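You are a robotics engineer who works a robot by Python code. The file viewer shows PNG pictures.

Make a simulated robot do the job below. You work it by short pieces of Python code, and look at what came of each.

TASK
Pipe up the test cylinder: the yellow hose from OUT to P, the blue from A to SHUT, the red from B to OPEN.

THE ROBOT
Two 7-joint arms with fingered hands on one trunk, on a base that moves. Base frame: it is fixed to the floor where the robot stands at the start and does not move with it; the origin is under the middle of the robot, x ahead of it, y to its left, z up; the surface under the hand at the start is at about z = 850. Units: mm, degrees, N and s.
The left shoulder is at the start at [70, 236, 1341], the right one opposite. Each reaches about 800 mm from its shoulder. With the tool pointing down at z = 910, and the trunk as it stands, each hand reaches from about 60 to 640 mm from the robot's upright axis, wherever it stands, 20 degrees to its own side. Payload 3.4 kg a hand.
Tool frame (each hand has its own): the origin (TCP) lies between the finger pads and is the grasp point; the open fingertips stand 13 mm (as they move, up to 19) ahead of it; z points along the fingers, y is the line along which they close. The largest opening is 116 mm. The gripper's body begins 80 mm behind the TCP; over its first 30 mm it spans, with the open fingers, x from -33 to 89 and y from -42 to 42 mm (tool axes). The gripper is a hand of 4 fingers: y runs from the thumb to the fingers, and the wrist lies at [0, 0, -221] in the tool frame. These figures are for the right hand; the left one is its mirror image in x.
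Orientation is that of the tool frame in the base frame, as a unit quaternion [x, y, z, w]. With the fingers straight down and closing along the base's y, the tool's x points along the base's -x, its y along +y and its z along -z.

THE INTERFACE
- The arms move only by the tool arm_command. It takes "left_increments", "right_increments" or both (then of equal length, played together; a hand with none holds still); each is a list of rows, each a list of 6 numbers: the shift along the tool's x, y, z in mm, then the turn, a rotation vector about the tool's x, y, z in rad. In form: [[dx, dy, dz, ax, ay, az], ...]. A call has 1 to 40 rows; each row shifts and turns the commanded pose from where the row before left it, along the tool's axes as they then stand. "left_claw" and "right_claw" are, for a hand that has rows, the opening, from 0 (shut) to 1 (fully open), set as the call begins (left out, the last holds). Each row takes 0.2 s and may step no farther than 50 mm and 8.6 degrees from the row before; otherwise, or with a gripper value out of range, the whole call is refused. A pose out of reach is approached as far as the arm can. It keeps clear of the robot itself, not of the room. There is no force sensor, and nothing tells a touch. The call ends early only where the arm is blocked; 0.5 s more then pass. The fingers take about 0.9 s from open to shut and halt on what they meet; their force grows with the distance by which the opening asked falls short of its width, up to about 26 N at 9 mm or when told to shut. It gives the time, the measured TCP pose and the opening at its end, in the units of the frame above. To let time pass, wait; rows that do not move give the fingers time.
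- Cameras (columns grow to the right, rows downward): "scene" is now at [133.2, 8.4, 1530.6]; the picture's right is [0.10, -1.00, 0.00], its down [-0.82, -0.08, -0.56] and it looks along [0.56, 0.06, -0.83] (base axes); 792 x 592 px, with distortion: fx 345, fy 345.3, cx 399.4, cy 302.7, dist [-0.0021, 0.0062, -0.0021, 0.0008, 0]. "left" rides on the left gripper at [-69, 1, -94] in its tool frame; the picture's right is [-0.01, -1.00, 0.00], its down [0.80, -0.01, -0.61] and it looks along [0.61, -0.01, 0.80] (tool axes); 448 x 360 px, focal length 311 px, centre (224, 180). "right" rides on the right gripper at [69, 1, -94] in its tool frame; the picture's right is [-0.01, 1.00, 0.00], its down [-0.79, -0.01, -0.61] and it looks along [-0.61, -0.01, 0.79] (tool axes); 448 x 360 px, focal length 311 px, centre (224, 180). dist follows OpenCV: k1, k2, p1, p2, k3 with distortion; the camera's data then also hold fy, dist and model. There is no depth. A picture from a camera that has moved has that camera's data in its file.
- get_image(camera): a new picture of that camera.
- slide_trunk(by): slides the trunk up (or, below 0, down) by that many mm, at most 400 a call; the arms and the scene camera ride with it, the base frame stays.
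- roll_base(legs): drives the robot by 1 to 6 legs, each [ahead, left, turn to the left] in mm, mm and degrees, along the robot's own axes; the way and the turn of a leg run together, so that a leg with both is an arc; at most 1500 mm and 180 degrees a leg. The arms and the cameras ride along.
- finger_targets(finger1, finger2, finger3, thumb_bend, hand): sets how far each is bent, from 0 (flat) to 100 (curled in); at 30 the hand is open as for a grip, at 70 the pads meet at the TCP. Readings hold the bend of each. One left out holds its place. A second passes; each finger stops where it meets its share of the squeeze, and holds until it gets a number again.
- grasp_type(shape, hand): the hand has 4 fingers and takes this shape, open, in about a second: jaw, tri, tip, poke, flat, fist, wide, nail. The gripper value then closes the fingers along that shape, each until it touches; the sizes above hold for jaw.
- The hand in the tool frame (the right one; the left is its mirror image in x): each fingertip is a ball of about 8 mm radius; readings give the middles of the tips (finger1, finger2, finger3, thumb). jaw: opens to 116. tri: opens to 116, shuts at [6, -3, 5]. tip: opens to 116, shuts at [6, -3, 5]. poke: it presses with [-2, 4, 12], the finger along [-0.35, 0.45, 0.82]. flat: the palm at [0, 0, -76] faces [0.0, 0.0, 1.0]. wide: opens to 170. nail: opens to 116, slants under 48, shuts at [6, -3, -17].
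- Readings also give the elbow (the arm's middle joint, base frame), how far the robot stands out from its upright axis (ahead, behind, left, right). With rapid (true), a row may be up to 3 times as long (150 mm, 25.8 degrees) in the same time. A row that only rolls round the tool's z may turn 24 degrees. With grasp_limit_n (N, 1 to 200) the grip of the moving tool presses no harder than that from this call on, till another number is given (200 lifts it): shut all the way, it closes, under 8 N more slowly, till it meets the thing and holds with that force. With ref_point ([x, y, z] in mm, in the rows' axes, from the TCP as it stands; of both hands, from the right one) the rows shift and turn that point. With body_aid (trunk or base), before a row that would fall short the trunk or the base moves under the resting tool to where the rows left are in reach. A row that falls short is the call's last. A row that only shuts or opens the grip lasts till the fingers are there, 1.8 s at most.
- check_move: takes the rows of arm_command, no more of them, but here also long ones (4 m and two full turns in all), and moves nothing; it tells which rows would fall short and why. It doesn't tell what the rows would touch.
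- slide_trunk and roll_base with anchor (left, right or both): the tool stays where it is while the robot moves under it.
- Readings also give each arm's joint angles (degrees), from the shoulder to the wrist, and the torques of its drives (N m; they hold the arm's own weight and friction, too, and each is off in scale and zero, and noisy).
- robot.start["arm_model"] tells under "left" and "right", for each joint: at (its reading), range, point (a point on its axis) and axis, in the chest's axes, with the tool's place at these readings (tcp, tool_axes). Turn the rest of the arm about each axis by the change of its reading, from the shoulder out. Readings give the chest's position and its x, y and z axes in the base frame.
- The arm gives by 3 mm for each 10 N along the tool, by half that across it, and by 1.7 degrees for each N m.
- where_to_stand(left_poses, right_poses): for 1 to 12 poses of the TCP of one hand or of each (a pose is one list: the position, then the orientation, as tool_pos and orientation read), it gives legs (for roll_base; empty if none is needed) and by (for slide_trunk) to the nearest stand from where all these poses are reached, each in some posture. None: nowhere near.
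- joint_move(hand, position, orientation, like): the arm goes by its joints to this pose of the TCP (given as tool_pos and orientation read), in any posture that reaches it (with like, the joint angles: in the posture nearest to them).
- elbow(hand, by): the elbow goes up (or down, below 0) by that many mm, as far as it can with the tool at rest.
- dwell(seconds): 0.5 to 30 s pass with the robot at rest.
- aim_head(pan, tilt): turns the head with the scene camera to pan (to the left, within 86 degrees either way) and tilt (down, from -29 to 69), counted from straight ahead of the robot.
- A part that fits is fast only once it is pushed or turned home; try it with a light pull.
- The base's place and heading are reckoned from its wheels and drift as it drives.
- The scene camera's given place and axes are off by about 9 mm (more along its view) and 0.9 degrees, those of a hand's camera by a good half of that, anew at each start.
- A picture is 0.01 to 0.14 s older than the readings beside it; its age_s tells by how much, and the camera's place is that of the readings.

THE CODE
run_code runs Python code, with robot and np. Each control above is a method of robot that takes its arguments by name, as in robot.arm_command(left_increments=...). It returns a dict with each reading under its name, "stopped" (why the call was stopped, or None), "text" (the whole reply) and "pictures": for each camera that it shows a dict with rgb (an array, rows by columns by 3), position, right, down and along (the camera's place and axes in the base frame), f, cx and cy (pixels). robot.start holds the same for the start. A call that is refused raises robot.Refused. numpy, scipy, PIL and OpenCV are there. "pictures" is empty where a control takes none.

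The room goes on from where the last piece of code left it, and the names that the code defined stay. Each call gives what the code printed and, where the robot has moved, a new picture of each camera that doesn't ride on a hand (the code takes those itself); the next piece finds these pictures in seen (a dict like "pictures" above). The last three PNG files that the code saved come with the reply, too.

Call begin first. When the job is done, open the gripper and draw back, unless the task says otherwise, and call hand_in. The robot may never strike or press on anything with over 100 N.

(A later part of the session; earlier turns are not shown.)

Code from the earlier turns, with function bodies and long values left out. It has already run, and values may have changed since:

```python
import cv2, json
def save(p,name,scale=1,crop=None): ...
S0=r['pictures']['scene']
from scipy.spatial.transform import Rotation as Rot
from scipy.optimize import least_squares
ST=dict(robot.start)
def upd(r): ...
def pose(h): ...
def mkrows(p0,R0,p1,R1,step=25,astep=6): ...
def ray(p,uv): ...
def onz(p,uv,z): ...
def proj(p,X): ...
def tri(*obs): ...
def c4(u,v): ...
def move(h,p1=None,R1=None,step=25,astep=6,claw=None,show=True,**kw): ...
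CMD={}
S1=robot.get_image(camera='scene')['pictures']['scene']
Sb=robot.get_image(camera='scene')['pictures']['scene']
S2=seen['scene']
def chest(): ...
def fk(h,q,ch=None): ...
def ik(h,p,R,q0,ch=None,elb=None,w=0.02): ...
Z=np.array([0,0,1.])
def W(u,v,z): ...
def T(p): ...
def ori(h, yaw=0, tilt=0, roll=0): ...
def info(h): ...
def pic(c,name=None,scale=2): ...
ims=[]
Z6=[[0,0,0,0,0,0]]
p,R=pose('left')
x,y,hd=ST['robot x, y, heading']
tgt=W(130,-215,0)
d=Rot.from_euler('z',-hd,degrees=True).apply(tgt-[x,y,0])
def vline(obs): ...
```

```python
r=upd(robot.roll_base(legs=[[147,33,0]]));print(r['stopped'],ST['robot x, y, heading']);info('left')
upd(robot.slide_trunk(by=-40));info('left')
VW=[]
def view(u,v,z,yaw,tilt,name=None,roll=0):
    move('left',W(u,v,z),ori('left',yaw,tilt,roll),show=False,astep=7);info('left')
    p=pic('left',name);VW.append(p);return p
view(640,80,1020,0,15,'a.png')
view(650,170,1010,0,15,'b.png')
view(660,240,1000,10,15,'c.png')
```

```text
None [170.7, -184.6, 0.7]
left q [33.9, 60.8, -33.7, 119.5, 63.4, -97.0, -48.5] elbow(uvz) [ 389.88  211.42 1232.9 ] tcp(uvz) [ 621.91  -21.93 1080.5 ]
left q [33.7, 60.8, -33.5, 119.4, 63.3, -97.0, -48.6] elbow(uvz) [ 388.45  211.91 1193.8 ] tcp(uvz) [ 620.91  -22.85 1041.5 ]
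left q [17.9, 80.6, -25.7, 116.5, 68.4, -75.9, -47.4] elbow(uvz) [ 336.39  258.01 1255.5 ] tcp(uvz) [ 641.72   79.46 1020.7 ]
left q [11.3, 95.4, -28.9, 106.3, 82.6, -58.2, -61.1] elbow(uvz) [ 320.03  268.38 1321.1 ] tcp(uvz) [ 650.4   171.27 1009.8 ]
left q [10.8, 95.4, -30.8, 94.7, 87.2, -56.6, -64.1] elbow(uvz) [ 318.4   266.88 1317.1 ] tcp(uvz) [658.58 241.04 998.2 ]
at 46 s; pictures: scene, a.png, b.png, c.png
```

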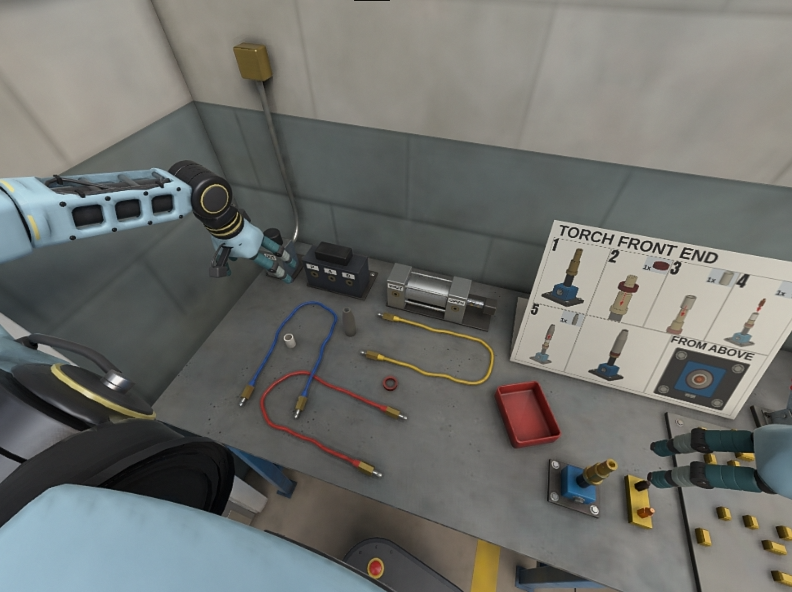

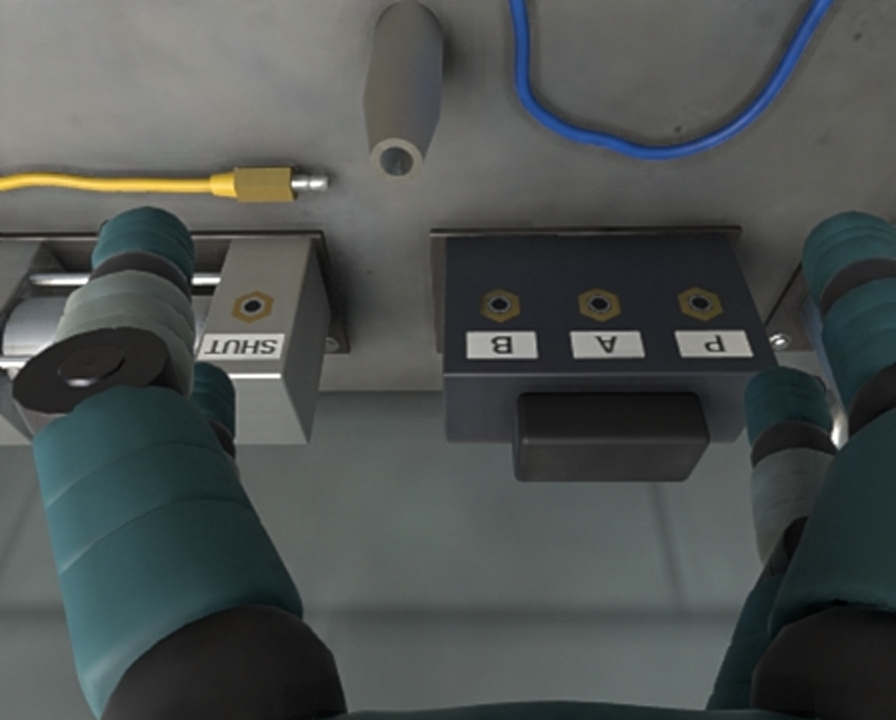

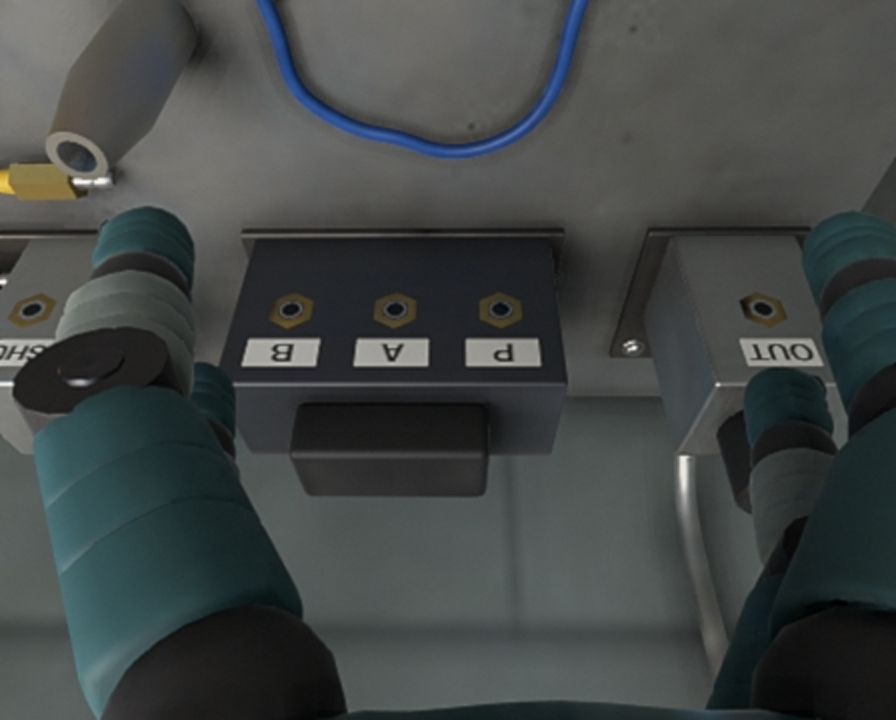

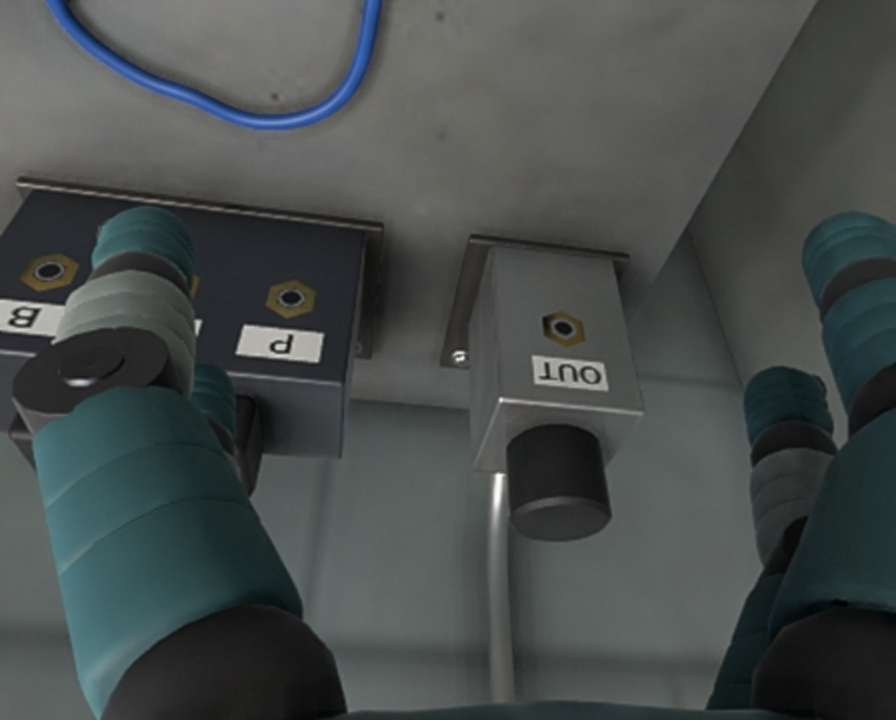

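```python
view(690,270,1000,0,0)
view(690,200,990,-25,5)
view(650,110,990,30,25)
view(680,120,1000,-35,20)
view(700,-20,980,50,0)
view(670,-90,985,0,10)
view(690,-130,980,-10,5)
view(640,-90,1010,35,20)
def sheet(ps,name,n=3,scale=1):
    ims=[p['rgb'] if isinstance(p,dict) else p for p in ps]
    while len(ims)%n: ims.append(np.zeros_like(ims[0]))
    save(np.vstack([np.hstack(ims[i:i+n]) for i in range(0,len(ims),n)]),name,scale)
sheet(VW[3:],'a.png')
```

```text
left q [39.1, 65.5, -28.0, 61.7, 67.1, -92.6, -94.0] elbow(uvz) [ 389.6   222.59 1223.2 ] tcp(uvz) [ 690.84  271.72 1000.3 ]
left q [29.6, 68.6, -26.9, 79.4, 72.0, -85.7, -104.5] elbow(uvz) [ 369.27  232.04 1216.  ] tcp(uvz) [692.09 198.1  989.3 ]
left q [10.1, 76.4, -24.8, 118.8, 46.2, -78.6, -11.0] elbow(uvz) [ 331.65  251.73 1233.4 ] tcp(uvz) [648.21 107.83 991.  ]
left q [11.8, 81.6, -21.9, 99.6, 84.8, -61.9, -102.8] elbow(uvz) [ 330.03  261.35 1260.5 ] tcp(uvz) [681.26 120.8  999.4 ]
left q [41.5, 39.1, -34.3, 84.7, 51.4, -103.1, -6.3] elbow(uvz) [ 436.54  131.81 1150.7 ] tcp(uvz) [700.92 -18.82 979.5 ]
left q [40.8, 41.5, -44.9, 102.5, 48.8, -96.9, -37.4] elbow(uvz) [ 432.52  137.63 1150.9 ] tcp(uvz) [669.34 -90.77 986.4 ]
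left q [48.4, 32.1, -48.9, 88.4, 51.3, -98.3, -50.3] elbow(uvz) [ 458.51   89.79 1153.6 ] tcp(uvz) [ 689.14 -129.9   979.9 ]
left q [38.1, 37.2, -45.4, 112.7, 33.7, -111.0, 1.8] elbow(uvz) [ 427.43  121.63 1133.8 ] tcp(uvz) [ 639.94  -91.32 1008.  ]
at 63 s; pictures: scene, a.png
```

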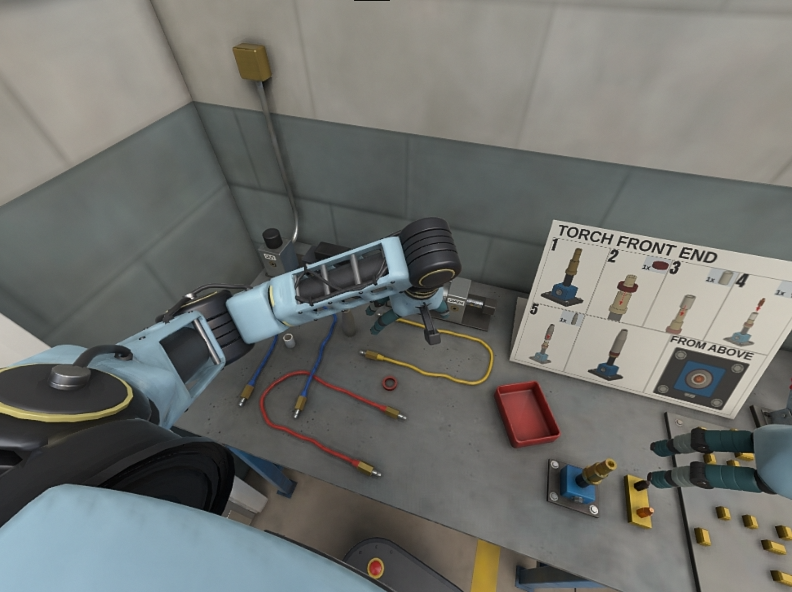

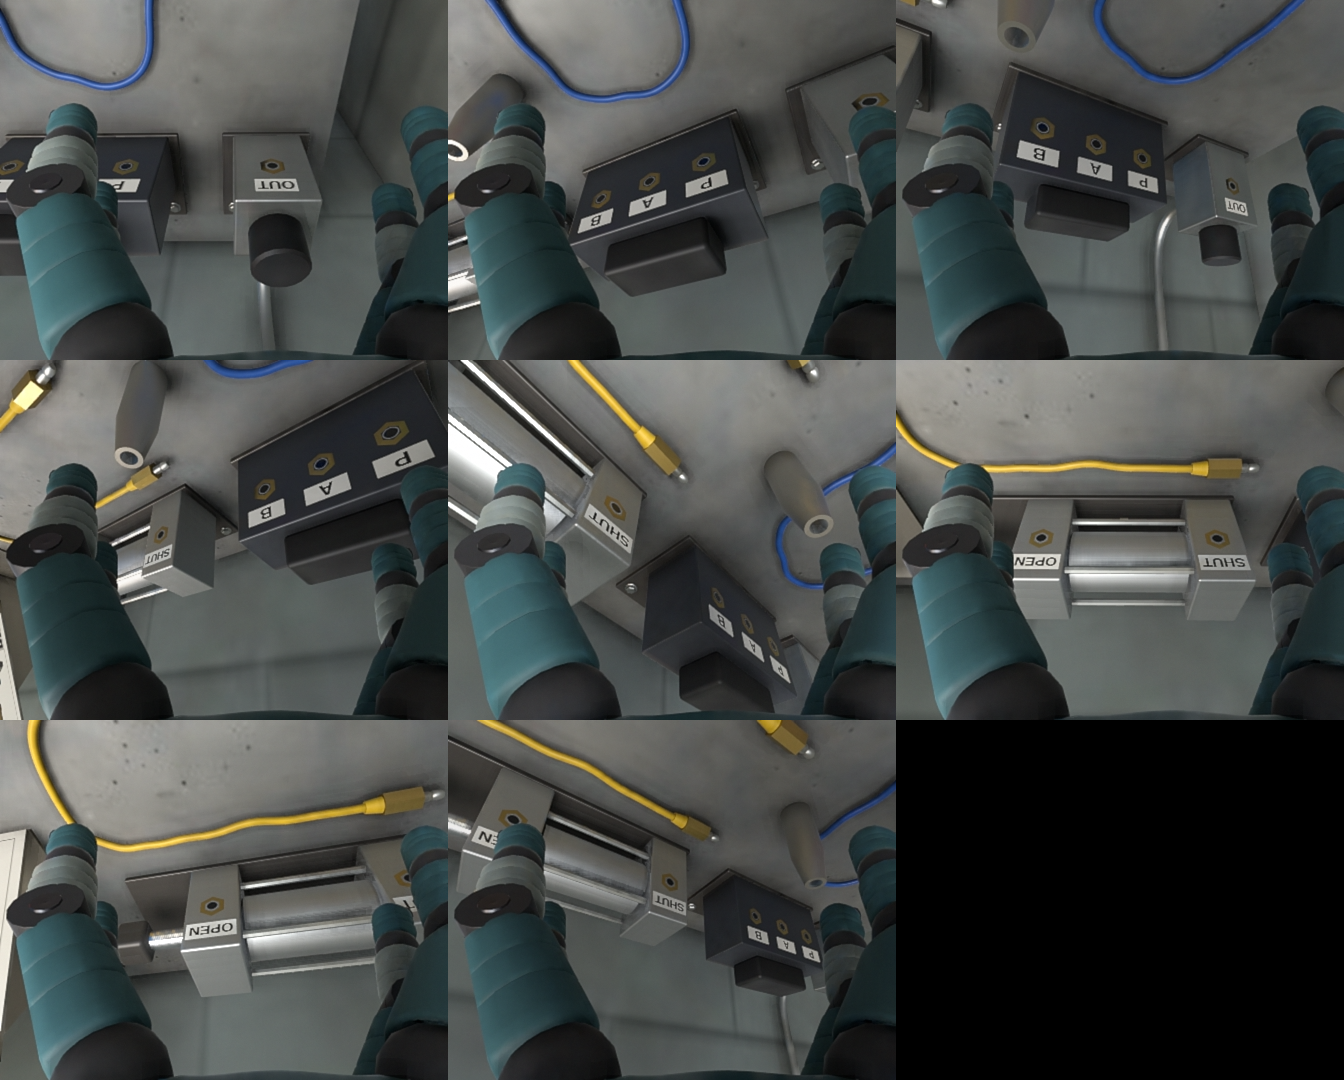

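```python
def sh2(i,x,y): return (x-448*((i-3)%3),y-360*((i-3)//3))
OBS={0:dict(SHUT=(126,152),B=(250,152),A=(299.5,151.5),P=(350,151)),
1:dict(SHUT=(16,155),B=(145.5,154.5),A=(197.5,154.5),P=(250,154.5),OUT=(381,154)),
2:dict(B=(24.5,135.5),P=(145.5,149),OUT=(281,163.5))}
raw={3:dict(B=(10,167),P=(128,166),OUT=(271,166),cone=None),4:dict(B=(602,199),A=(649,181),P=(703,162),OUT=(870,101)),5:dict(B=(1042,128),A=(1096,144),P=(1142,158),OUT=(1233,186)),
6:dict(B=(265,489),A=(321,463),P=(391,433)),7:dict(SHUT=(617,508)),8:dict(OPEN=(1041,538),SHUT=(1216,538)),9:dict(OPEN=(212,905)),10:dict(OPEN=(513,819),SHUT=(670,881))}
for i,d in raw.items(): OBS[i]={k:sh2(i,*v) for k,v in d.items() if v}
def hole(p,uv,r=5):
    g=cv2.cvtColor(p['rgb'],cv2.COLOR_RGB2GRAY).astype(np.float32);s=8
    x0,y0=int(round(uv[0])),int(round(uv[1]));n=12
    g=cv2.copyMakeBorder(g,n,n,n,n,cv2.BORDER_REPLICATE)[y0:y0+2*n+1,x0:x0+2*n+1]
    G=cv2.resize(g,None,fx=s,fy=s,interpolation=cv2.INTER_CUBIC);c=(n+.5)*s
    yy,xx=np.mgrid[:G.shape[0],:G.shape[1]];d=np.hypot(xx-c,yy-c)/s
    lo=G[d<2].min();hi=np.percentile(G[(d<r+1)],85)
    m=(G<lo+.4*(hi-lo)).astype(np.uint8);_,lab=cv2.connectedComponents(m)
    k=np.unravel_index(np.argmin(np.where(d<2,G,999)),G.shape);m=lab==lab[k]
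    cx,cy=xx[m].mean(),yy[m].mean()
    vis=cv2.cvtColor(np.clip(G*1.5,0,255).astype(np.uint8),cv2.COLOR_GRAY2RGB);cv2.circle(vis,(int(cx),int(cy)),3,(255,0,0),-1)
    cs,_=cv2.findContours(m.astype(np.uint8),0,1);cv2.drawContours(vis,cs,-1,(0,255,0),1)
    return np.array([x0-n+(cx+.5)/s-.5,y0-n+(cy+.5)/s-.5]),m.sum()/s/s,vis
OB=[];vs=[]
for i,d in OBS.items():
    for k,uv in d.items():
        c,a,vis=hole(VW[i],uv);vs.append(vis)
        if a<90 and np.linalg.norm(c-uv)<2.5: OB.append((i,k,c))
        else: print('skip',i,k,a,c-uv)
sheet(vs,'a.png',7)
def camtool(p):
    tp,tR=p['tool'];C=np.array([p['right'],p['down'],p['along']]).T
    return tR.T@(p['position']-tp),tR.T@C
cs=[camtool(p) for p in VW]
print(np.array([c[0] for c in cs]));C0=Rot.from_matrix([c[1] for c in cs]).mean().as_matrix();c0=np.mean([c[0] for c in cs],0)
print(np.degrees([Rot.from_matrix(C0.T@c[1]).as_rotvec() for c in cs]))
```

```text
skip 3 P 27.515625 [-2.6 -0.1]
[[-68.45   0.76 -95.88]
 [-69.15   1.06 -93.7 ]
 [-68.33  -0.28 -97.01]
 [-70.2    3.17 -94.76]
 [-69.17   1.57 -95.58]
 [-69.81  -0.59 -94.86]
 [-70.2    1.55 -95.83]
 [-70.83   0.61 -94.49]
 [-68.75   1.87 -94.15]
 [-71.26   1.13 -94.25]
 [-69.34   0.39 -94.36]]
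[[-0.04  0.04  0.02]
 [ 0.16  0.03 -0.04]
 [ 0.08 -0.02  0.  ]
 [ 0.06  0.03  0.03]
 [-0.    0.07  0.08]
 [-0.09 -0.   -0.09]
 [-0.01 -0.1   0.01]
 [-0.08 -0.03  0.05]
 [ 0.06 -0.07 -0.04]
 [-0.09 -0.01  0.14]
 [-0.05  0.08 -0.17]]
at 63 s; pictures: a.png
```

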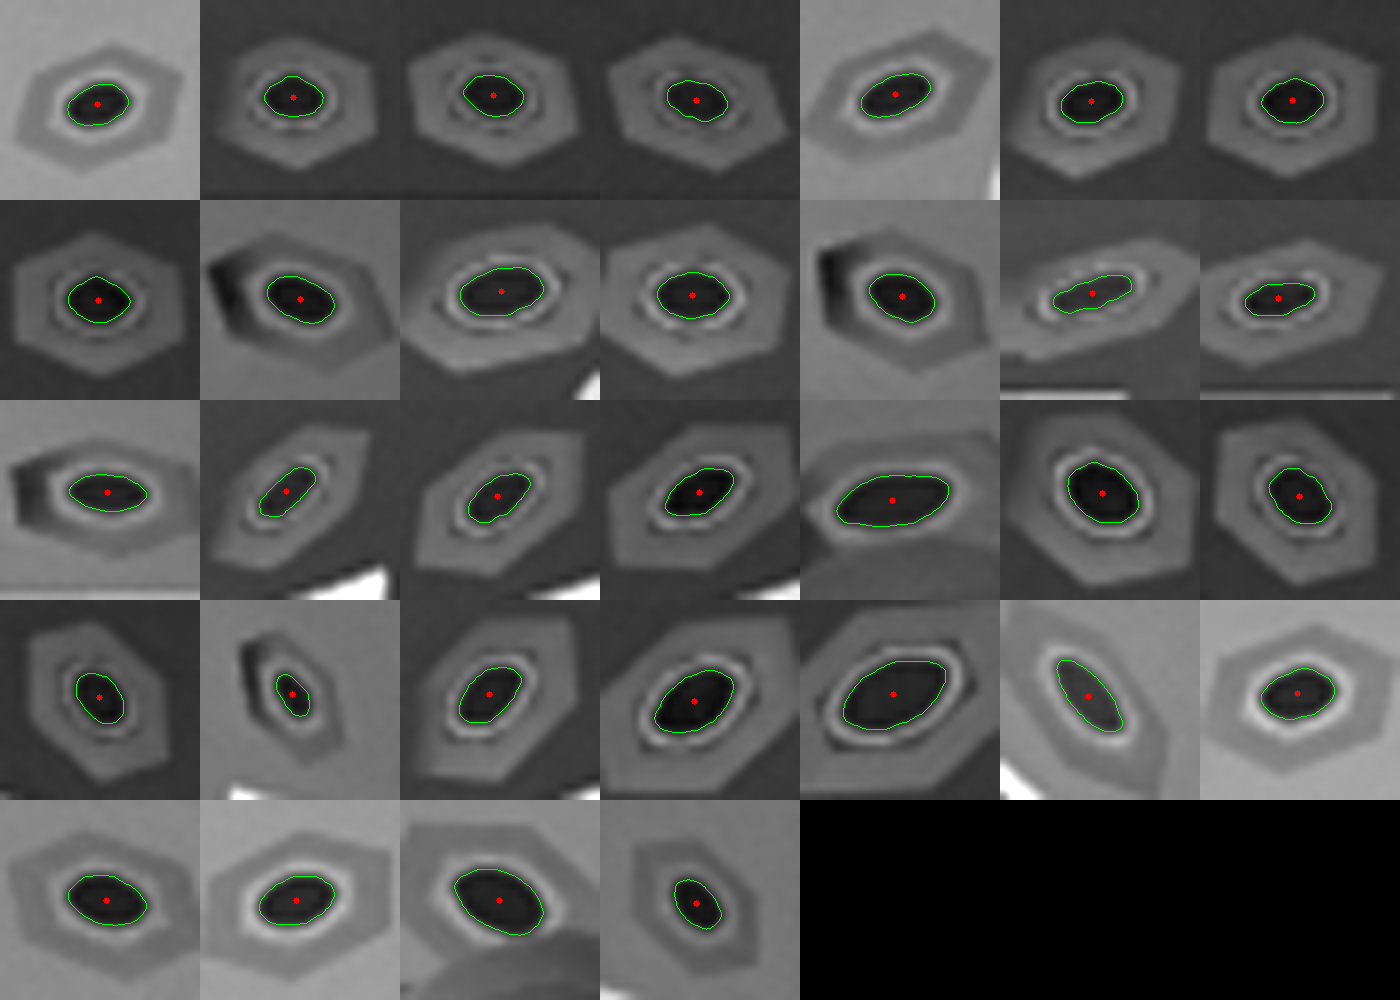

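```python
NAMES=['OUT','P','A','B','SHUT','OPEN']
def corr(p,x,mode='cam'):
    if mode=='cam':
        C=Rot.from_matrix(np.array([p['right'],p['down'],p['along']]).T).as_matrix();o=np.array(p['position'])
    else:
        tp,tR=p['tool'];C=tR@C0;o=tp+tR@c0
    o=o+C@x[:3];C=C@Rot.from_rotvec(np.radians(x[3:6])).as_matrix()
    q=dict(p);q.update(position=o,right=C[:,0],down=C[:,1],along=C[:,2]);return q
def pj(p,X):
    d=X-p['position'];z=d@p['along'];return np.array([p['cx']+p['f']*(d@p['right'])/z,p['cy']+p['f']*(d@p['down'])/z])
X0=np.array([tri(*[(VW[i],c) for i,k,c in OB if k==n])[0] for n in NAMES])
print(np.array([T(x) for x in X0]))
for mode in('tool','cam'):
    def f(x):
        P=[corr(p,x,mode) for p in VW];X=x[6:].reshape(-1,3)
        return np.concatenate([pj(P[i],X[NAMES.index(k)])-c for i,k,c in OB]+[x[:3]/4*.5,x[3:6]/.4*.5])
    s=least_squares(f,np.r_[np.zeros(6),X0.ravel()])
    print(mode,s.x[:6],'rms',s.fun[:-6].std());print(np.array([T(x) for x in s.x[6:].reshape(-1,3)]))
    print('sd',np.sqrt(np.diag(np.linalg.inv(s.jac.T@s.jac)))[:9]*s.fun[:-6].std())
for (i,k,c),e in zip(OB,s.fun[:-6].reshape(-1,2)):print(i,k,e,end=' | ')
```

```text
[[ 752.15  305.09  904.31]
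 [ 756.72  193.21  903.64]
 [ 757.05  147.77  904.39]
 [ 760.26  103.34  901.24]
 [ 760.76  -11.21  898.51]
 [ 759.7  -151.    903.45]]
tool [-7.03 -0.71 -7.97 -0.38 -0.69 -0.22] rms 0.7073694969746529
[[ 753.76  297.95  903.3 ]
 [ 755.53  183.76  904.13]
 [ 756.92  137.84  903.82]
 [ 758.38   91.6   903.25]
 [ 759.25  -22.7   904.59]
 [ 764.04 -163.22  902.51]]
sd [1.08 1.17 0.87 0.23 0.21 0.1  0.85 0.76 1.66]
cam [-7.45 -0.12 -8.51 -0.1  -0.81 -0.13] rms 0.6532664722127973
[[ 751.97  296.29  904.68]
 [ 754.64  183.26  904.52]
 [ 755.25  137.25  904.46]
 [ 755.59   91.43  905.08]
 [ 759.26  -23.98  903.51]
 [ 757.1  -163.    907.64]]
sd [1.   1.08 0.81 0.21 0.2  0.09 0.78 0.7  1.54]
0 SHUT [-0.33 -0.78] | 0 B [-0.3 -0.6] | 0 A [-0.47 -0.82] | 0 P [-0.46 -0.58] | 1 SHUT [-0.03  0.26] | 1 B [-0.74  0.65] | 1 A [-0.53  0.67] | 1 P [-0.56  1.04] | 1 OUT [-0.87  0.96] | 2 B [-0.32 -1.61] | 2 P [-0.24 -1.22] | 2 OUT [-1.11 -1.44] | 3 B [0.61 0.93] | 3 OUT [0.74 0.78] | 4 B [0.04 0.25] | 4 A [ 0.39 -0.03] | 4 P [0.65 0.19] | 4 OUT [ 0.32 -0.56] | 5 B [0.84 0.42] | 5 A [0.56 0.18] | 5 P [0.56 0.4 ] | 5 OUT [0.82 0.31] | 6 B [0.06 0.32] | 6 A [0.01 0.01] | 6 P [0.17 0.06] | 7 SHUT [-0.6   0.16] | 8 OPEN [ 0.63 -0.85] | 8 SHUT [ 0.95 -0.69] | 9 OPEN [-1.07  0.71] | 10 OPEN [0.36 0.38] | 10 SHUT [-0.57  0.5 ] |
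at 63 s; pictures: none, as the robot has not moved
```

```python
def rawcam(p):
    C=Rot.from_matrix(np.array([p['right'],p['down'],p['along']]).T);tp,tR=p['tool']
    C=Rot.from_matrix([C.as_matrix(),tR@C0]).mean().as_matrix()
    return (np.array(p['position'])+tp+tR@c0)/2,C
def corr(p,x,dp=np.zeros(6)):
    o,C=p['raw'] if 'raw' in p else p.setdefault('raw',rawcam(p))
    o=o+C@x[:3]+dp[:3];C=Rot.from_rotvec(np.radians(dp[3:])).as_matrix()@C@Rot.from_rotvec(np.radians(x[3:6])).as_matrix()
    q=dict(p);q.update(position=o,right=C[:,0],down=C[:,1],along=C[:,2]);return q
def f(x):
    D=x[24:].reshape(-1,6);P=[corr(p,x,d) for p,d in zip(VW,D)];X=x[6:24].reshape(-1,3)
    return np.concatenate([(pj(P[i],X[NAMES.index(k)])-c)/.2 for i,k,c in OB]+[x[:3]/5,x[3:6]/.4,(D/[.5,.5,.5,.07,.07,.07]).ravel()])
s=least_squares(f,np.r_[np.zeros(6),X0.ravel(),np.zeros(6*len(VW))])
CX=s.x[:6];PORT={n:x for n,x in zip(NAMES,s.x[6:24].reshape(-1,3))}
print(CX,s.cost*2,len(OB)*2-24);print(np.array([T(PORT[n]) for n in NAMES]));print(np.sqrt(np.diag(np.linalg.inv(s.jac.T@s.jac)))[:12])
def toolcam(x=None):
    x=CX if x is None else x
    C=C0@Rot.from_rotvec(np.radians(x[3:6])).as_matrix()
    return dict(position=c0+C0@x[:3],right=C[:,0],down=C[:,1],along=C[:,2],f=311.2,cx=224.,cy=180.)
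TC=toolcam();print(TC)
move('left',W(620,-40,960),ori('left',90,0),claw=0.3);info('left')
Y1=pic('left');im=cv2.resize(Y1['rgb'],None,fx=2,fy=2,interpolation=cv2.INTER_CUBIC)
for t in ST['left_fingertips']:
    t=np.array(t);uv=pj(TC,t);rr=8*311/np.linalg.norm(t-TC['position']);cv2.circle(im,tuple(int(round(a)) for a in uv*2+.5),int(rr*2),(255,255,0),1)
save(im,'a.png')
```

```text
[-8.26 -1.42 -7.53 -0.31 -0.59 -0.11] 22.669807275945153 38
[[ 752.58  296.76  903.57]
 [ 754.91  183.25  903.42]
 [ 755.87  137.32  903.35]
 [ 756.74   91.41  903.32]
 [ 759.21  -23.6   903.15]
 [ 759.16 -163.01  905.5 ]]
[0.81 1.29 1.1  0.15 0.14 0.09 0.78 0.81 1.87 0.65 0.59 1.64]
{'position': array([ -75.2 ,    9.34, -100.11]), 'right': array([-0.01, -1.  ,  0.01]), 'down': array([ 0.79, -0.01, -0.61]), 'along': array([0.61, 0.  , 0.79]), 'f': 311.2, 'cx': 224.0, 'cy': 180.0}
left at [614.8  85.9 960.5] err [-0.73  1.49  0.5 ] rot err [-0.09  0.07 -0.43] open 36.0
left q [28.8, 45.8, -34.0, 105.8, 53.9, -102.2, 47.2] elbow(uvz) [ 395.41  160.39 1133.2 ] tcp(uvz) [619.58 -38.4  960.5 ]
at 65 s; pictures: scene, a.png
```

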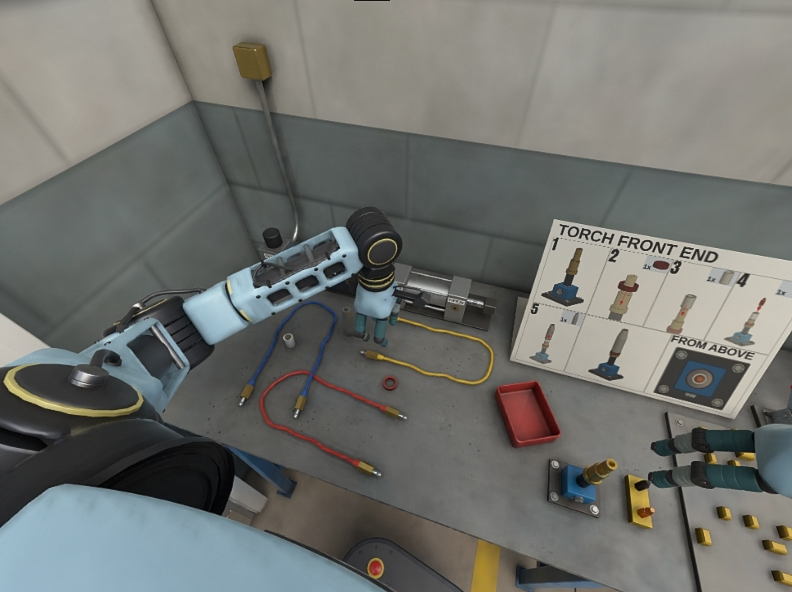

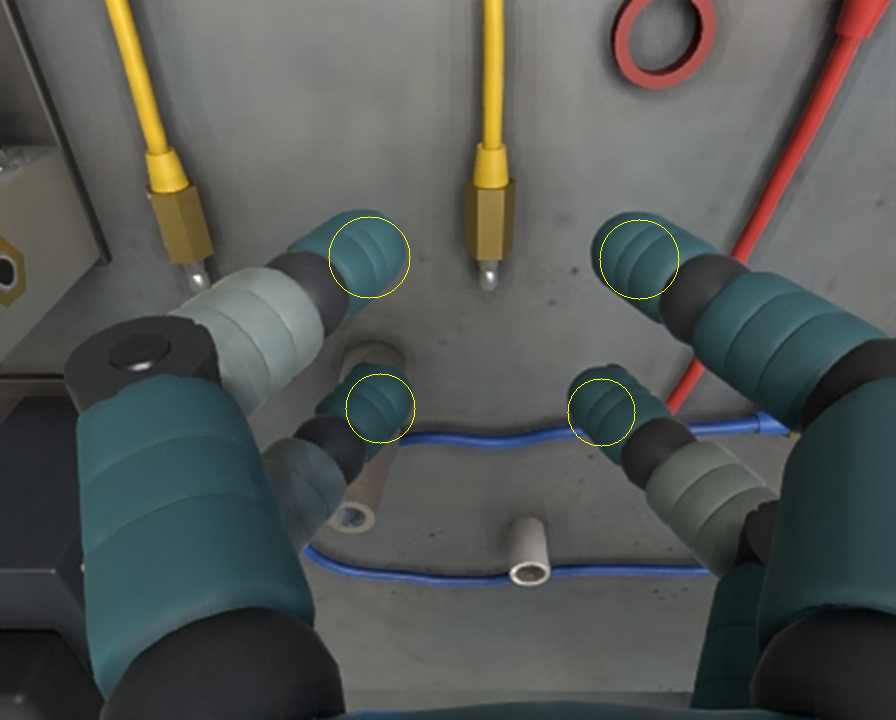

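```python
def f(x):
    D=x[24:].reshape(-1,6);P=[corr(p,x,d) for p,d in zip(VW,D)];X=x[6:24].reshape(-1,3)
    return np.concatenate([(pj(P[i],X[NAMES.index(k)])-c)/.2 for i,k,c in OB]+[x[:3]/5,x[3:6]/.4,[(x[0]+8)/.5,(x[1]-0)/.6,(X[5,2]-X[4,2])/.3],(D/[.5,.5,.5,.07,.07,.07]).ravel()])
s=least_squares(f,s.x)
CX=s.x[:6];PORT={n:x for n,x in zip(NAMES,s.x[6:24].reshape(-1,3))};TC=toolcam()
print(CX,s.cost*2);print(np.array([T(PORT[n]) for n in NAMES]))
VC=[corr(p,CX,d) for p,d in zip(VW,s.x[24:].reshape(-1,6))]
def cc(p): return corr(p,CX)
def h2(u,v): return ((u+.5)/2-.5,(v+.5)/2-.5)
def tr(n,*o):
    X,e=tri(*o);print(n,T(X),[list(a) for a in e]);return X
tr('speck',(VC[0],h2(678,130)),(VC[1],h2(471,127)),(VC[2],h2(275,96)),(VC[3],(103,67)),(VC[4],(209,74)))
tr('speck2',(VC[1],h2(633,29)),(VC[2],h2(439,17)),(VC[0],h2(858,36)))
tr('conetop',(VC[0],h2(396,160)),(VC[1],h2(77,154)),(VC[6],(129,97)),(VC[7],(371,165)),(VC[5],(121,36)),(cc(Y1),h2(353,516)))
tr('yel far tip',(VC[0],h2(330,183)),(VC[8],(364,108)),(cc(Y1),h2(201,291)),(VC[7],(239,122)))
move('left',W(560,20,1040),ori('left',90,-10),claw=1);M1=pic('left','a.png');info('left')
move('left',W(540,110,1040),ori('left',0,-10));M2=pic('left','b.png');info('left')
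```

```text
[-7.93 -0.18 -8.47 -0.31 -0.63 -0.09] 25.78773845571886
[[ 752.73  296.9   905.18]
 [ 755.1   183.42  904.9 ]
 [ 756.06  137.47  904.8 ]
 [ 756.94   91.51  904.74]
 [ 759.09  -23.43  904.81]
 [ 761.45 -163.23  904.9 ]]
speck [696.98 168.77 857.69] [[np.float64(2.5), np.float64(-0.3)], [np.float64(-0.6), np.float64(-0.3)], [np.float64(-3.5), np.float64(-0.6)], [np.float64(5.8), np.float64(3.2)], [np.float64(-4.1), np.float64(-0.6)]]
speck2 [661.05 227.74 850.54] [[np.float64(-0.1), np.float64(0.1)], [np.float64(0.1), np.float64(-0.4)], [np.float64(-0.1), np.float64(0.3)]]
conetop [661.05  52.4  931.16] [[np.float64(0.3), np.float64(-0.4)], [np.float64(-0.2), np.float64(0.1)], [np.float64(-1.0), np.float64(-0.7)], [np.float64(0.7), np.float64(0.5)], [np.float64(0.0), np.float64(0.0)], [np.float64(-1.4), np.float64(-0.3)]]
yel far tip [724.91  12.3  858.07] [[np.float64(-0.1), np.float64(-0.2)], [np.float64(-0.3), np.float64(-0.2)], [np.float64(-0.4), np.float64(0.1)], [np.float64(0.4), np.float64(0.3)]]
left at [ 546.6  132.6 1039.8] err [ 1.83  1.36 -0.2 ] rot err [-0.12 -0.1   0.26] open 115.6
left q [4.0, 70.7, -4.2, 123.6, 80.9, -93.6, 45.2] elbow(uvz) [ 328.24  247.02 1210.5 ] tcp(uvz) [ 562.06   20.96 1039.8 ]
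left at [ 505.9  215.4 1040.5] err [-1.33 -0.05  0.5 ] rot err [ 0.   -0.03 -0.37] open 115.6
left q [-12.6, 80.1, 10.1, 117.1, 86.2, -100.0, -52.8] elbow(uvz) [ 317.12  265.1  1250.9 ] tcp(uvz) [ 538.69  110.22 1040.5 ]
at 71 s; pictures: scene, a.png, b.png
```

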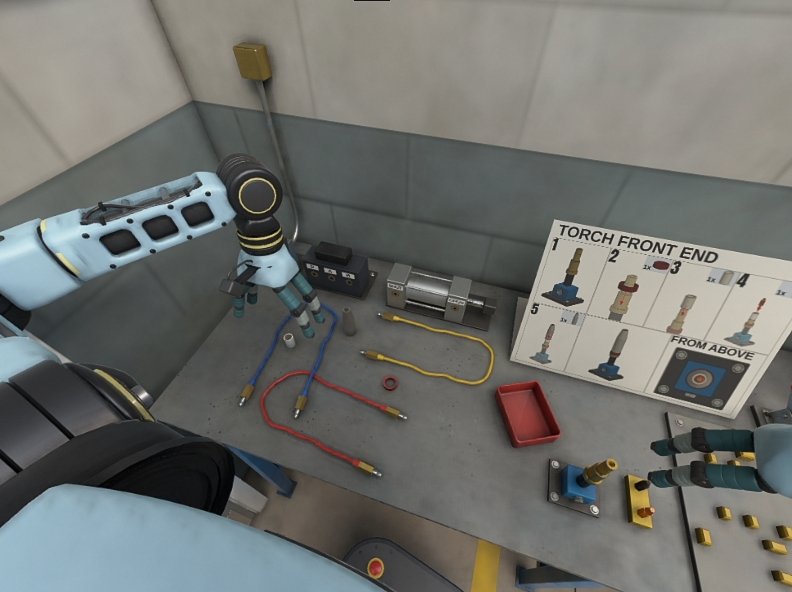

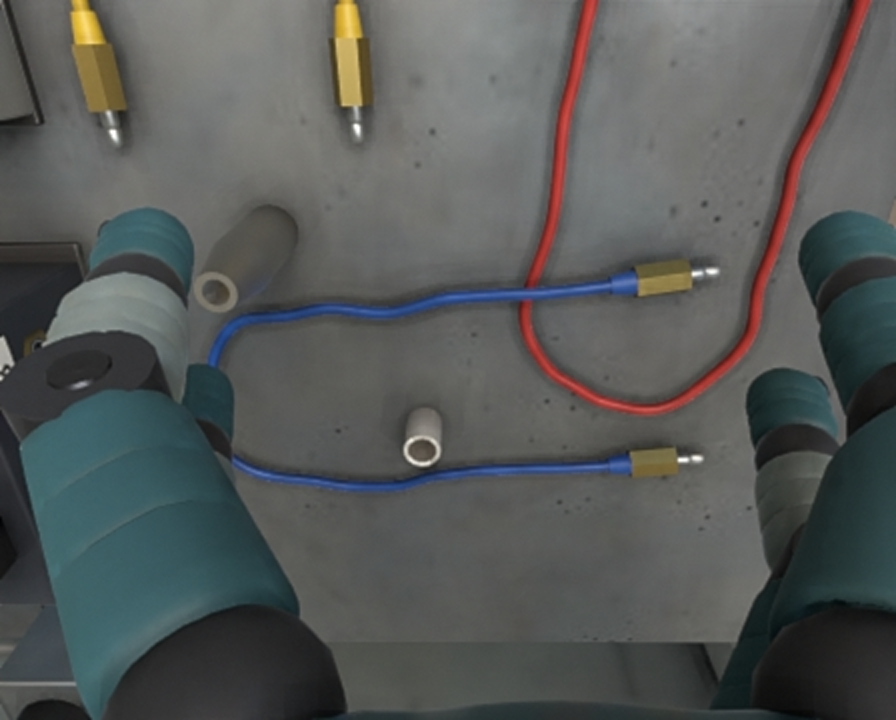

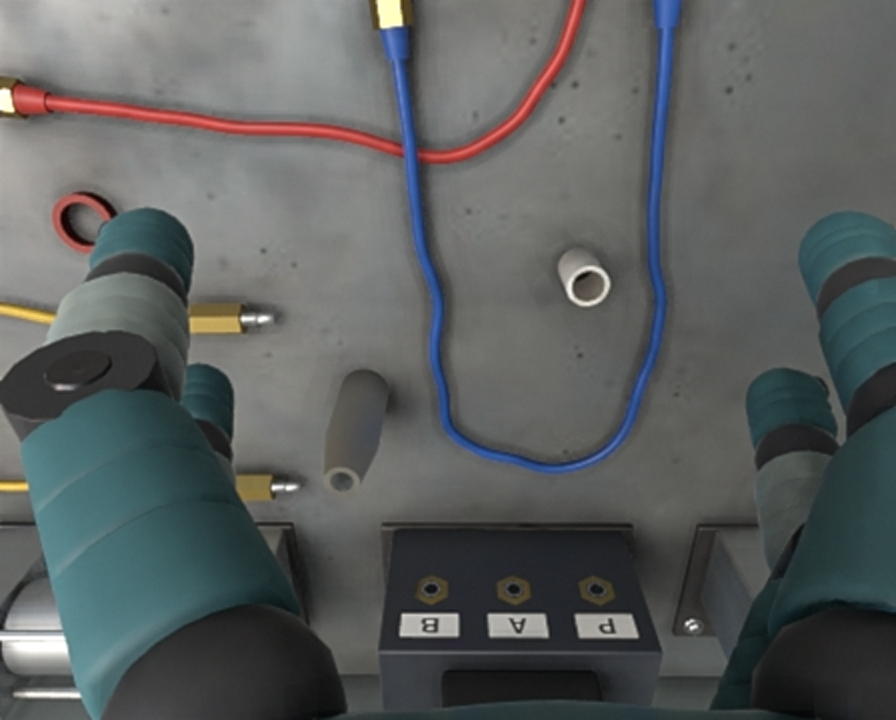

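```python
TH=np.radians(12.58)
U=np.array([np.cos(TH),np.sin(TH),0]);V=np.array([-np.sin(TH),np.cos(TH),0]);TB=np.array([U,V,Z]).T
print(np.array([T(PORT[n]) for n in NAMES]))
m1,m2=cc(M1),cc(M2)
CUP=tr('cuptop',(m1,h2(422,450)),(m2,h2(587,285)),(cc(Y1),h2(529,573)))
CONE=tr('conetop',(m1,h2(216,291)),(m2,h2(342,479)),(VC[0],h2(396,160)),(VC[1],h2(77,154)))
tr('speck',(m1,h2(432,131)),(m2,h2(264,250)),(cc(Y1),h2(575,271)))
tr('yel near tip',(m1,h2(357,142)),(m2,h2(276,318)),(cc(Y1),h2(489,291)))
move('left',W(640,240,1050),ori('left',0,10));info('left')
S3=pic('scene');save(S3,'a.png',3,(220,215,520,495))
```

```text
[[ 758.19  282.66  905.18]
 [ 758.42  169.15  904.9 ]
 [ 758.52  123.19  904.8 ]
 [ 758.53   77.22  904.74]
 [ 758.51  -37.74  904.81]
 [ 758.24 -177.55  904.9 ]]
cuptop [589.83 153.19 877.11] [[np.float64(0.1), np.float64(0.4)], [np.float64(-0.1), np.float64(0.3)], [np.float64(0.2), np.float64(-0.4)]]
conetop [662.6   39.52 929.83] [[np.float64(-0.4), np.float64(0.6)], [np.float64(-0.6), np.float64(0.2)], [np.float64(-0.1), np.float64(-0.7)], [np.float64(0.5), np.float64(-0.2)]]
speck [580.88  -5.91 849.53] [[np.float64(-0.4), np.float64(1.2)], [np.float64(-0.4), np.float64(0.0)], [np.float64(0.5), np.float64(-0.9)]]
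yel near tip [614.5   -2.46 858.24] [[np.float64(-0.2), np.float64(1.7)], [np.float64(-0.7), np.float64(-0.0)], [np.float64(0.2), np.float64(-1.1)]]
left at [ 572.7  370.7 1049. ] err [ 0.34 -2.93 -1.  ] rot err [-0.05 -0.08  0.12] open 115.6
left q [-17.3, 70.3, 28.1, 96.3, 70.4, -91.3, -81.5] elbow(uvz) [ 297.87  258.12 1218.2 ] tcp(uvz) [ 639.69  237.07 1049.  ]
at 73 s; pictures: scene, a.png
```

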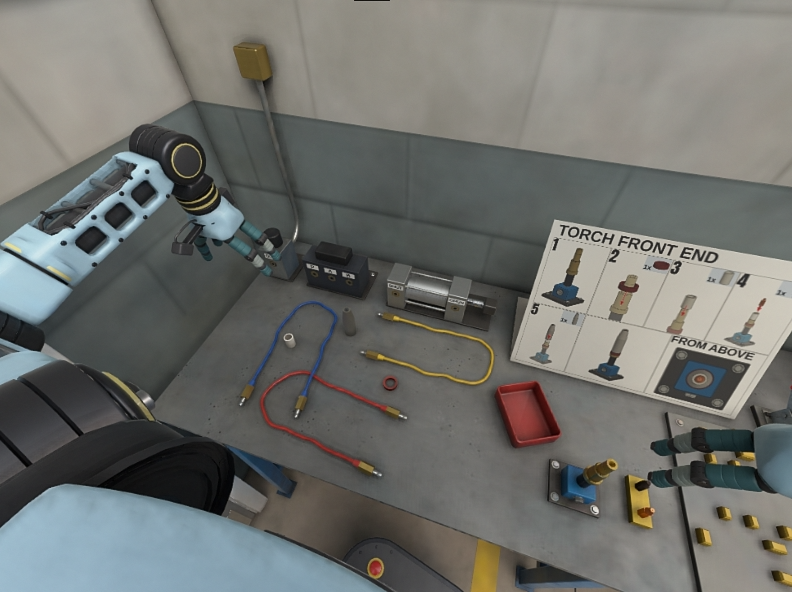

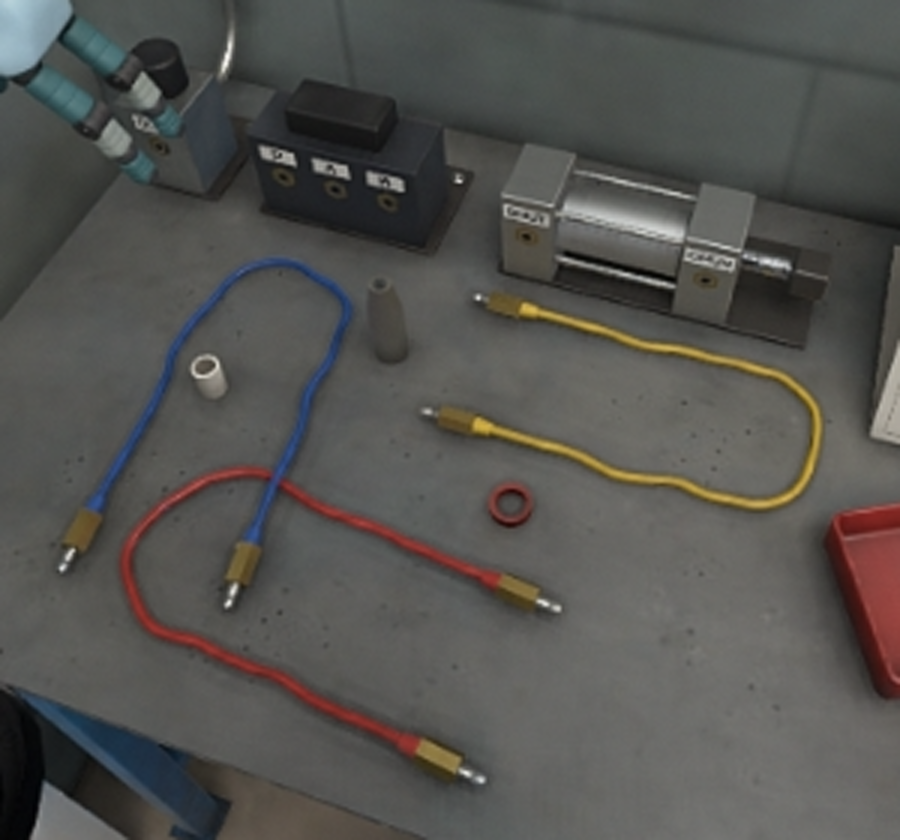

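```python
def c3(u,v): return (220+(u+.5)/3-.5,215+(v+.5)/3-.5)
pts=[(PORT['OUT'],c3(159,147)),(PORT['P'],c3(284,176)),(PORT['A'],c3(336,189)),(PORT['B'],c3(388,202)),(PORT['SHUT'],c3(526,236)),(PORT['OPEN'],c3(706,280)),(CUP,c3(205,365)),(CONE,c3(380,285)),(W(614.5,-2.5,857.5),c3(420,410)),
(onz(m1,h2(720,272),857.5),c3(226,608)),(onz(m1,h2(704,459),857.5),c3(61,572))]
def scorr(p,x):
    C=Rot.from_matrix(np.array([p['right'],p['down'],p['along']]).T).as_matrix();o=np.array(p['position'])+C@x[:3];C=C@Rot.from_rotvec(np.radians(x[3:6])).as_matrix()
    q=dict(p);q.update(position=o,right=C[:,0],down=C[:,1],along=C[:,2]);return q
s2=least_squares(lambda x:np.concatenate([(proj(scorr(S3,x),X)-uv)/.4 for X,uv in pts]+[x[:3]/8,x[3:]/.7]),np.zeros(6),diff_step=None)
SX=s2.x;print(SX,s2.fun[:-6].std()*.4)
def sc(p): return scorr(p,SX)
def ortho(p,name,z=854,ur=(330,830),vr=(-400,380),k=1.6,grid=50):
    us=np.arange(ur[1],ur[0],-1/k);vs=np.arange(vr[1],vr[0],-1/k);vv,uu=np.meshgrid(vs,us)
    X=uu[...,None]*U+vv[...,None]*V+z*Z-p['position']
    c=np.stack([X@p['right'],X@p['down'],X@p['along']],-1).reshape(-1,3)
    x=c[:,0]/c[:,2];y=c[:,1]/c[:,2]
    if 'dist' in p:
        k1,k2,p1,p2,_=p['dist'];r2=x*x+y*y;d=1+k1*r2+k2*r2*r2
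        x,y=x*d+2*p1*x*y+p2*(r2+2*x*x),y*d+p1*(r2+2*y*y)+2*p2*x*y
    mx=(p['cx']+p['f']*x).reshape(uu.shape).astype(np.float32);my=(p['cy']+p.get('fy',p['f'])*y).reshape(uu.shape).astype(np.float32)
    mx[(c[:,2]<=0).reshape(uu.shape)]=-10
    im=cv2.remap(p['rgb'],mx,my,cv2.INTER_CUBIC);ov=im.copy()
    for u in range(int(np.ceil(ur[0]/grid)*grid),int(ur[1]),grid):
        r_=int(round((ur[1]-u)*k));cv2.line(ov,(0,r_),(im.shape[1],r_),(255,255,255),1)
    for v in range(int(np.ceil(vr[0]/grid)*grid),int(vr[1]),grid):
        c_=int(round((vr[1]-v)*k));cv2.line(ov,(c_,0),(c_,im.shape[0]),(255,255,255),1)
    im=cv2.addWeighted(im,.8,ov,.2,0)
    for u in range(int(np.ceil(ur[0]/grid)*grid),int(ur[1]),grid):cv2.putText(im,str(u),(2,int((ur[1]-u)*k)-2),0,.4,(0,255,255),1)
    for v in range(int(np.ceil(vr[0]/grid)*grid),int(vr[1]),grid):cv2.putText(im,str(v),(int((vr[1]-v)*k)+2,12),0,.4,(0,255,255),1)
    if name: save(im,name)
    return im
ortho(sc(S3),'a.png');
yl=[(475,298),(520,309),(580,325),(640,343),(700,353),(780,375),(810,400),(818,440),(800,490),(765,504),(720,497),(670,481),(620,475),(570,452),(475,425),(420,410)]
P_=np.array([T(onz(sc(S3),c3(*a),854)) for a in yl]);print(np.linalg.norm(np.diff(P_,axis=0),axis=1).sum())
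```

```text
[ 4.15 -6.51 -5.34 -0.51  0.39  0.13] 0.24726056378185018
633.1390786124698
at 73 s; pictures: a.png
```

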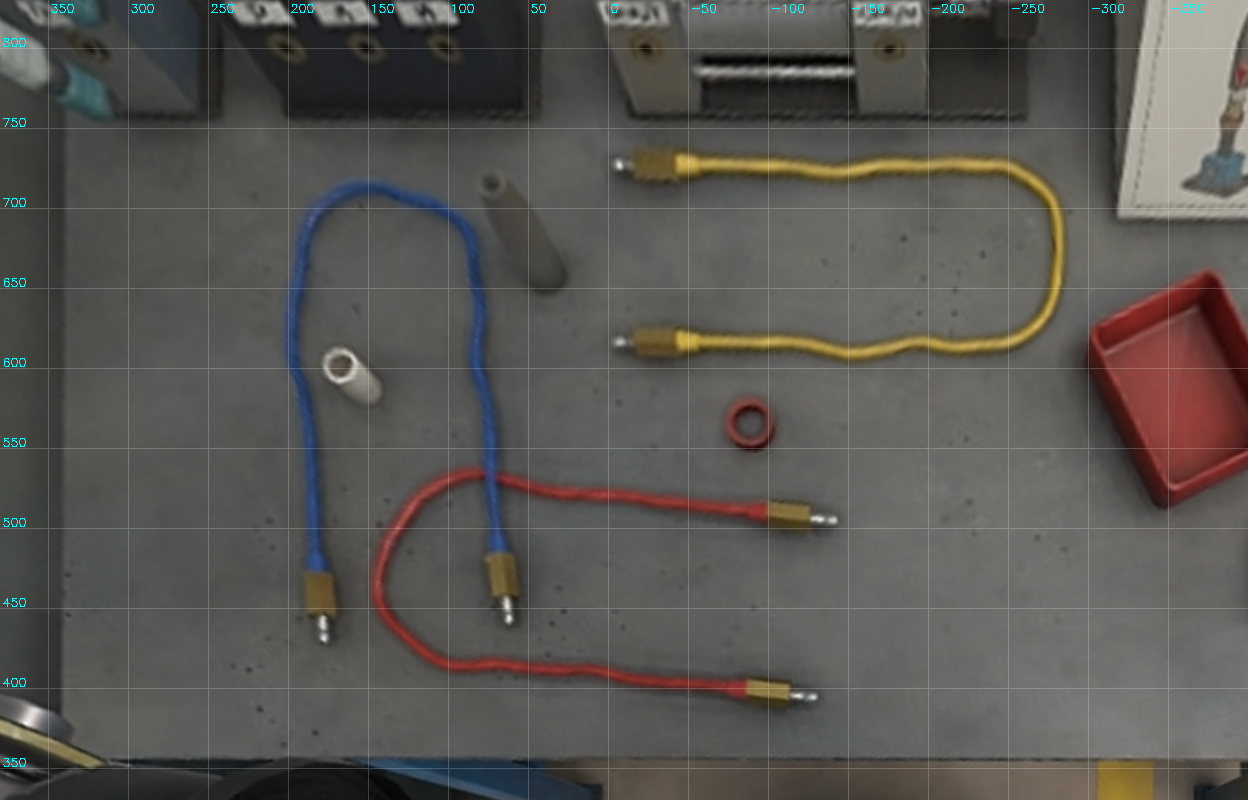

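```python
import time
def resync(h): CMD[h]=pose(h)
def play(h,rows,claw=None,**kw):
    for i in range(0,len(rows),40):
        a={h+'_increments':rows[i:i+40]}
        if claw is not None and i==0:a[h+'_claw']=claw
        r=upd(robot.arm_command(**a,**kw))
        if r['stopped']: print('STOPPED',r['stopped']);resync(h);raise RuntimeError('stopped')
    return r
def path(h,wps,step=25,astep=6,claw=None,gain=.35,show=True,**kw):
    if h not in CMD: resync(h)
    p0,R0=CMD[h];rows=[]
    for p1,R1 in wps:
        p1=p0 if p1 is None else np.array(p1,float);R1=R0 if R1 is None else R1
        rows+=mkrows(p0,R0,p1,R1,step,astep);p0,R0=p1,R1
    r=play(h,rows,claw,**kw)
    p,R=pose(h);e=Rot.from_matrix(R@R0.T).as_rotvec()
    CMD[h]=(p0+gain*(p-p0),Rot.from_rotvec(gain*e).as_matrix()@R0)
    if show: print(h,'uvz',T(p),'err',T(p-p0),'rot',np.degrees(T(e)),'open',ST[h+'_opening'],'elbow',T(ST[h+'_elbow']).round(),'q567',ST[h+'_joint angles'][4:])
    return r
def move(h,p1=None,R1=None,**kw): return path(h,[(p1,R1)],**kw)
def rel(h,du=0,dv=0,dz=0,**kw):
    kw.setdefault('gain',0);return move(h,CMD[h][0]+W(du,dv,dz),None,**kw)
def grip(h,mm,n=1,**kw):
    play(h,Z6*n,claw=float(np.clip(mm/116,0,1)),**kw);print('open',ST[h+'_opening'],np.array(ST[h+'_fingertips']).round(1).tolist())
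FP=np.array([19,0,4.5])   # front pair, left hand
def tcp_for(X,R,off=FP): return np.array(X)-R@off
CMD={}
R=ori('left',0,0)
CONE0=W(662.5,39.5,850);CUP0=W(589.8,153.2,850)
move('left',tcp_for(CONE0+[0,0,150],R),R,claw=52/116)
move('left',tcp_for(CONE0+[0,0,100],R),R)
A1=pic('left')
def mark(p,pts,name,scale=2,crop=None,col=(255,0,255)):
    im=p['rgb'];x0,y0=(crop[0],crop[1]) if crop else (0,0)
    if crop: im=im[crop[1]:crop[3],crop[0]:crop[2]]
    im=cv2.resize(im,None,fx=scale,fy=scale,interpolation=cv2.INTER_CUBIC)
    for X in pts:
        uv=proj(p,X) if len(X)==3 else np.array(X)
        cv2.circle(im,tuple(int(round(a)) for a in (uv-[x0,y0]+.5)*scale-.5),2,col,-1)
    if name: save(im,name)
    return im
circ=lambda c,r,n=12:[c+W(r*np.cos(a),r*np.sin(a),0) for a in np.linspace(0,2*np.pi,n,endpoint=False)]
mark(cc(A1),circ(CONE0,12)+circ(CONE0+[0,0,80],7.5)+circ(CONE0+[0,0,45],12),'a.png');
```

```text
left uvz [ 642.65   40.5  1005.3 ] err [-0.85  1.    0.8 ] rot [-0.11  0.01 -0.18] open 52.0 elbow [ 383.  201. 1174.] q567 [63.6, -102.1, -53.5]
left uvz [643.02  42.16 956.  ] err [-0.48  2.66  1.5 ] rot [ 0.01  0.11 -0.18] open 52.0 elbow [ 380.  194. 1161.] q567 [59.8, -95.7, -55.2]
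at 77 s; pictures: scene, a.png
```

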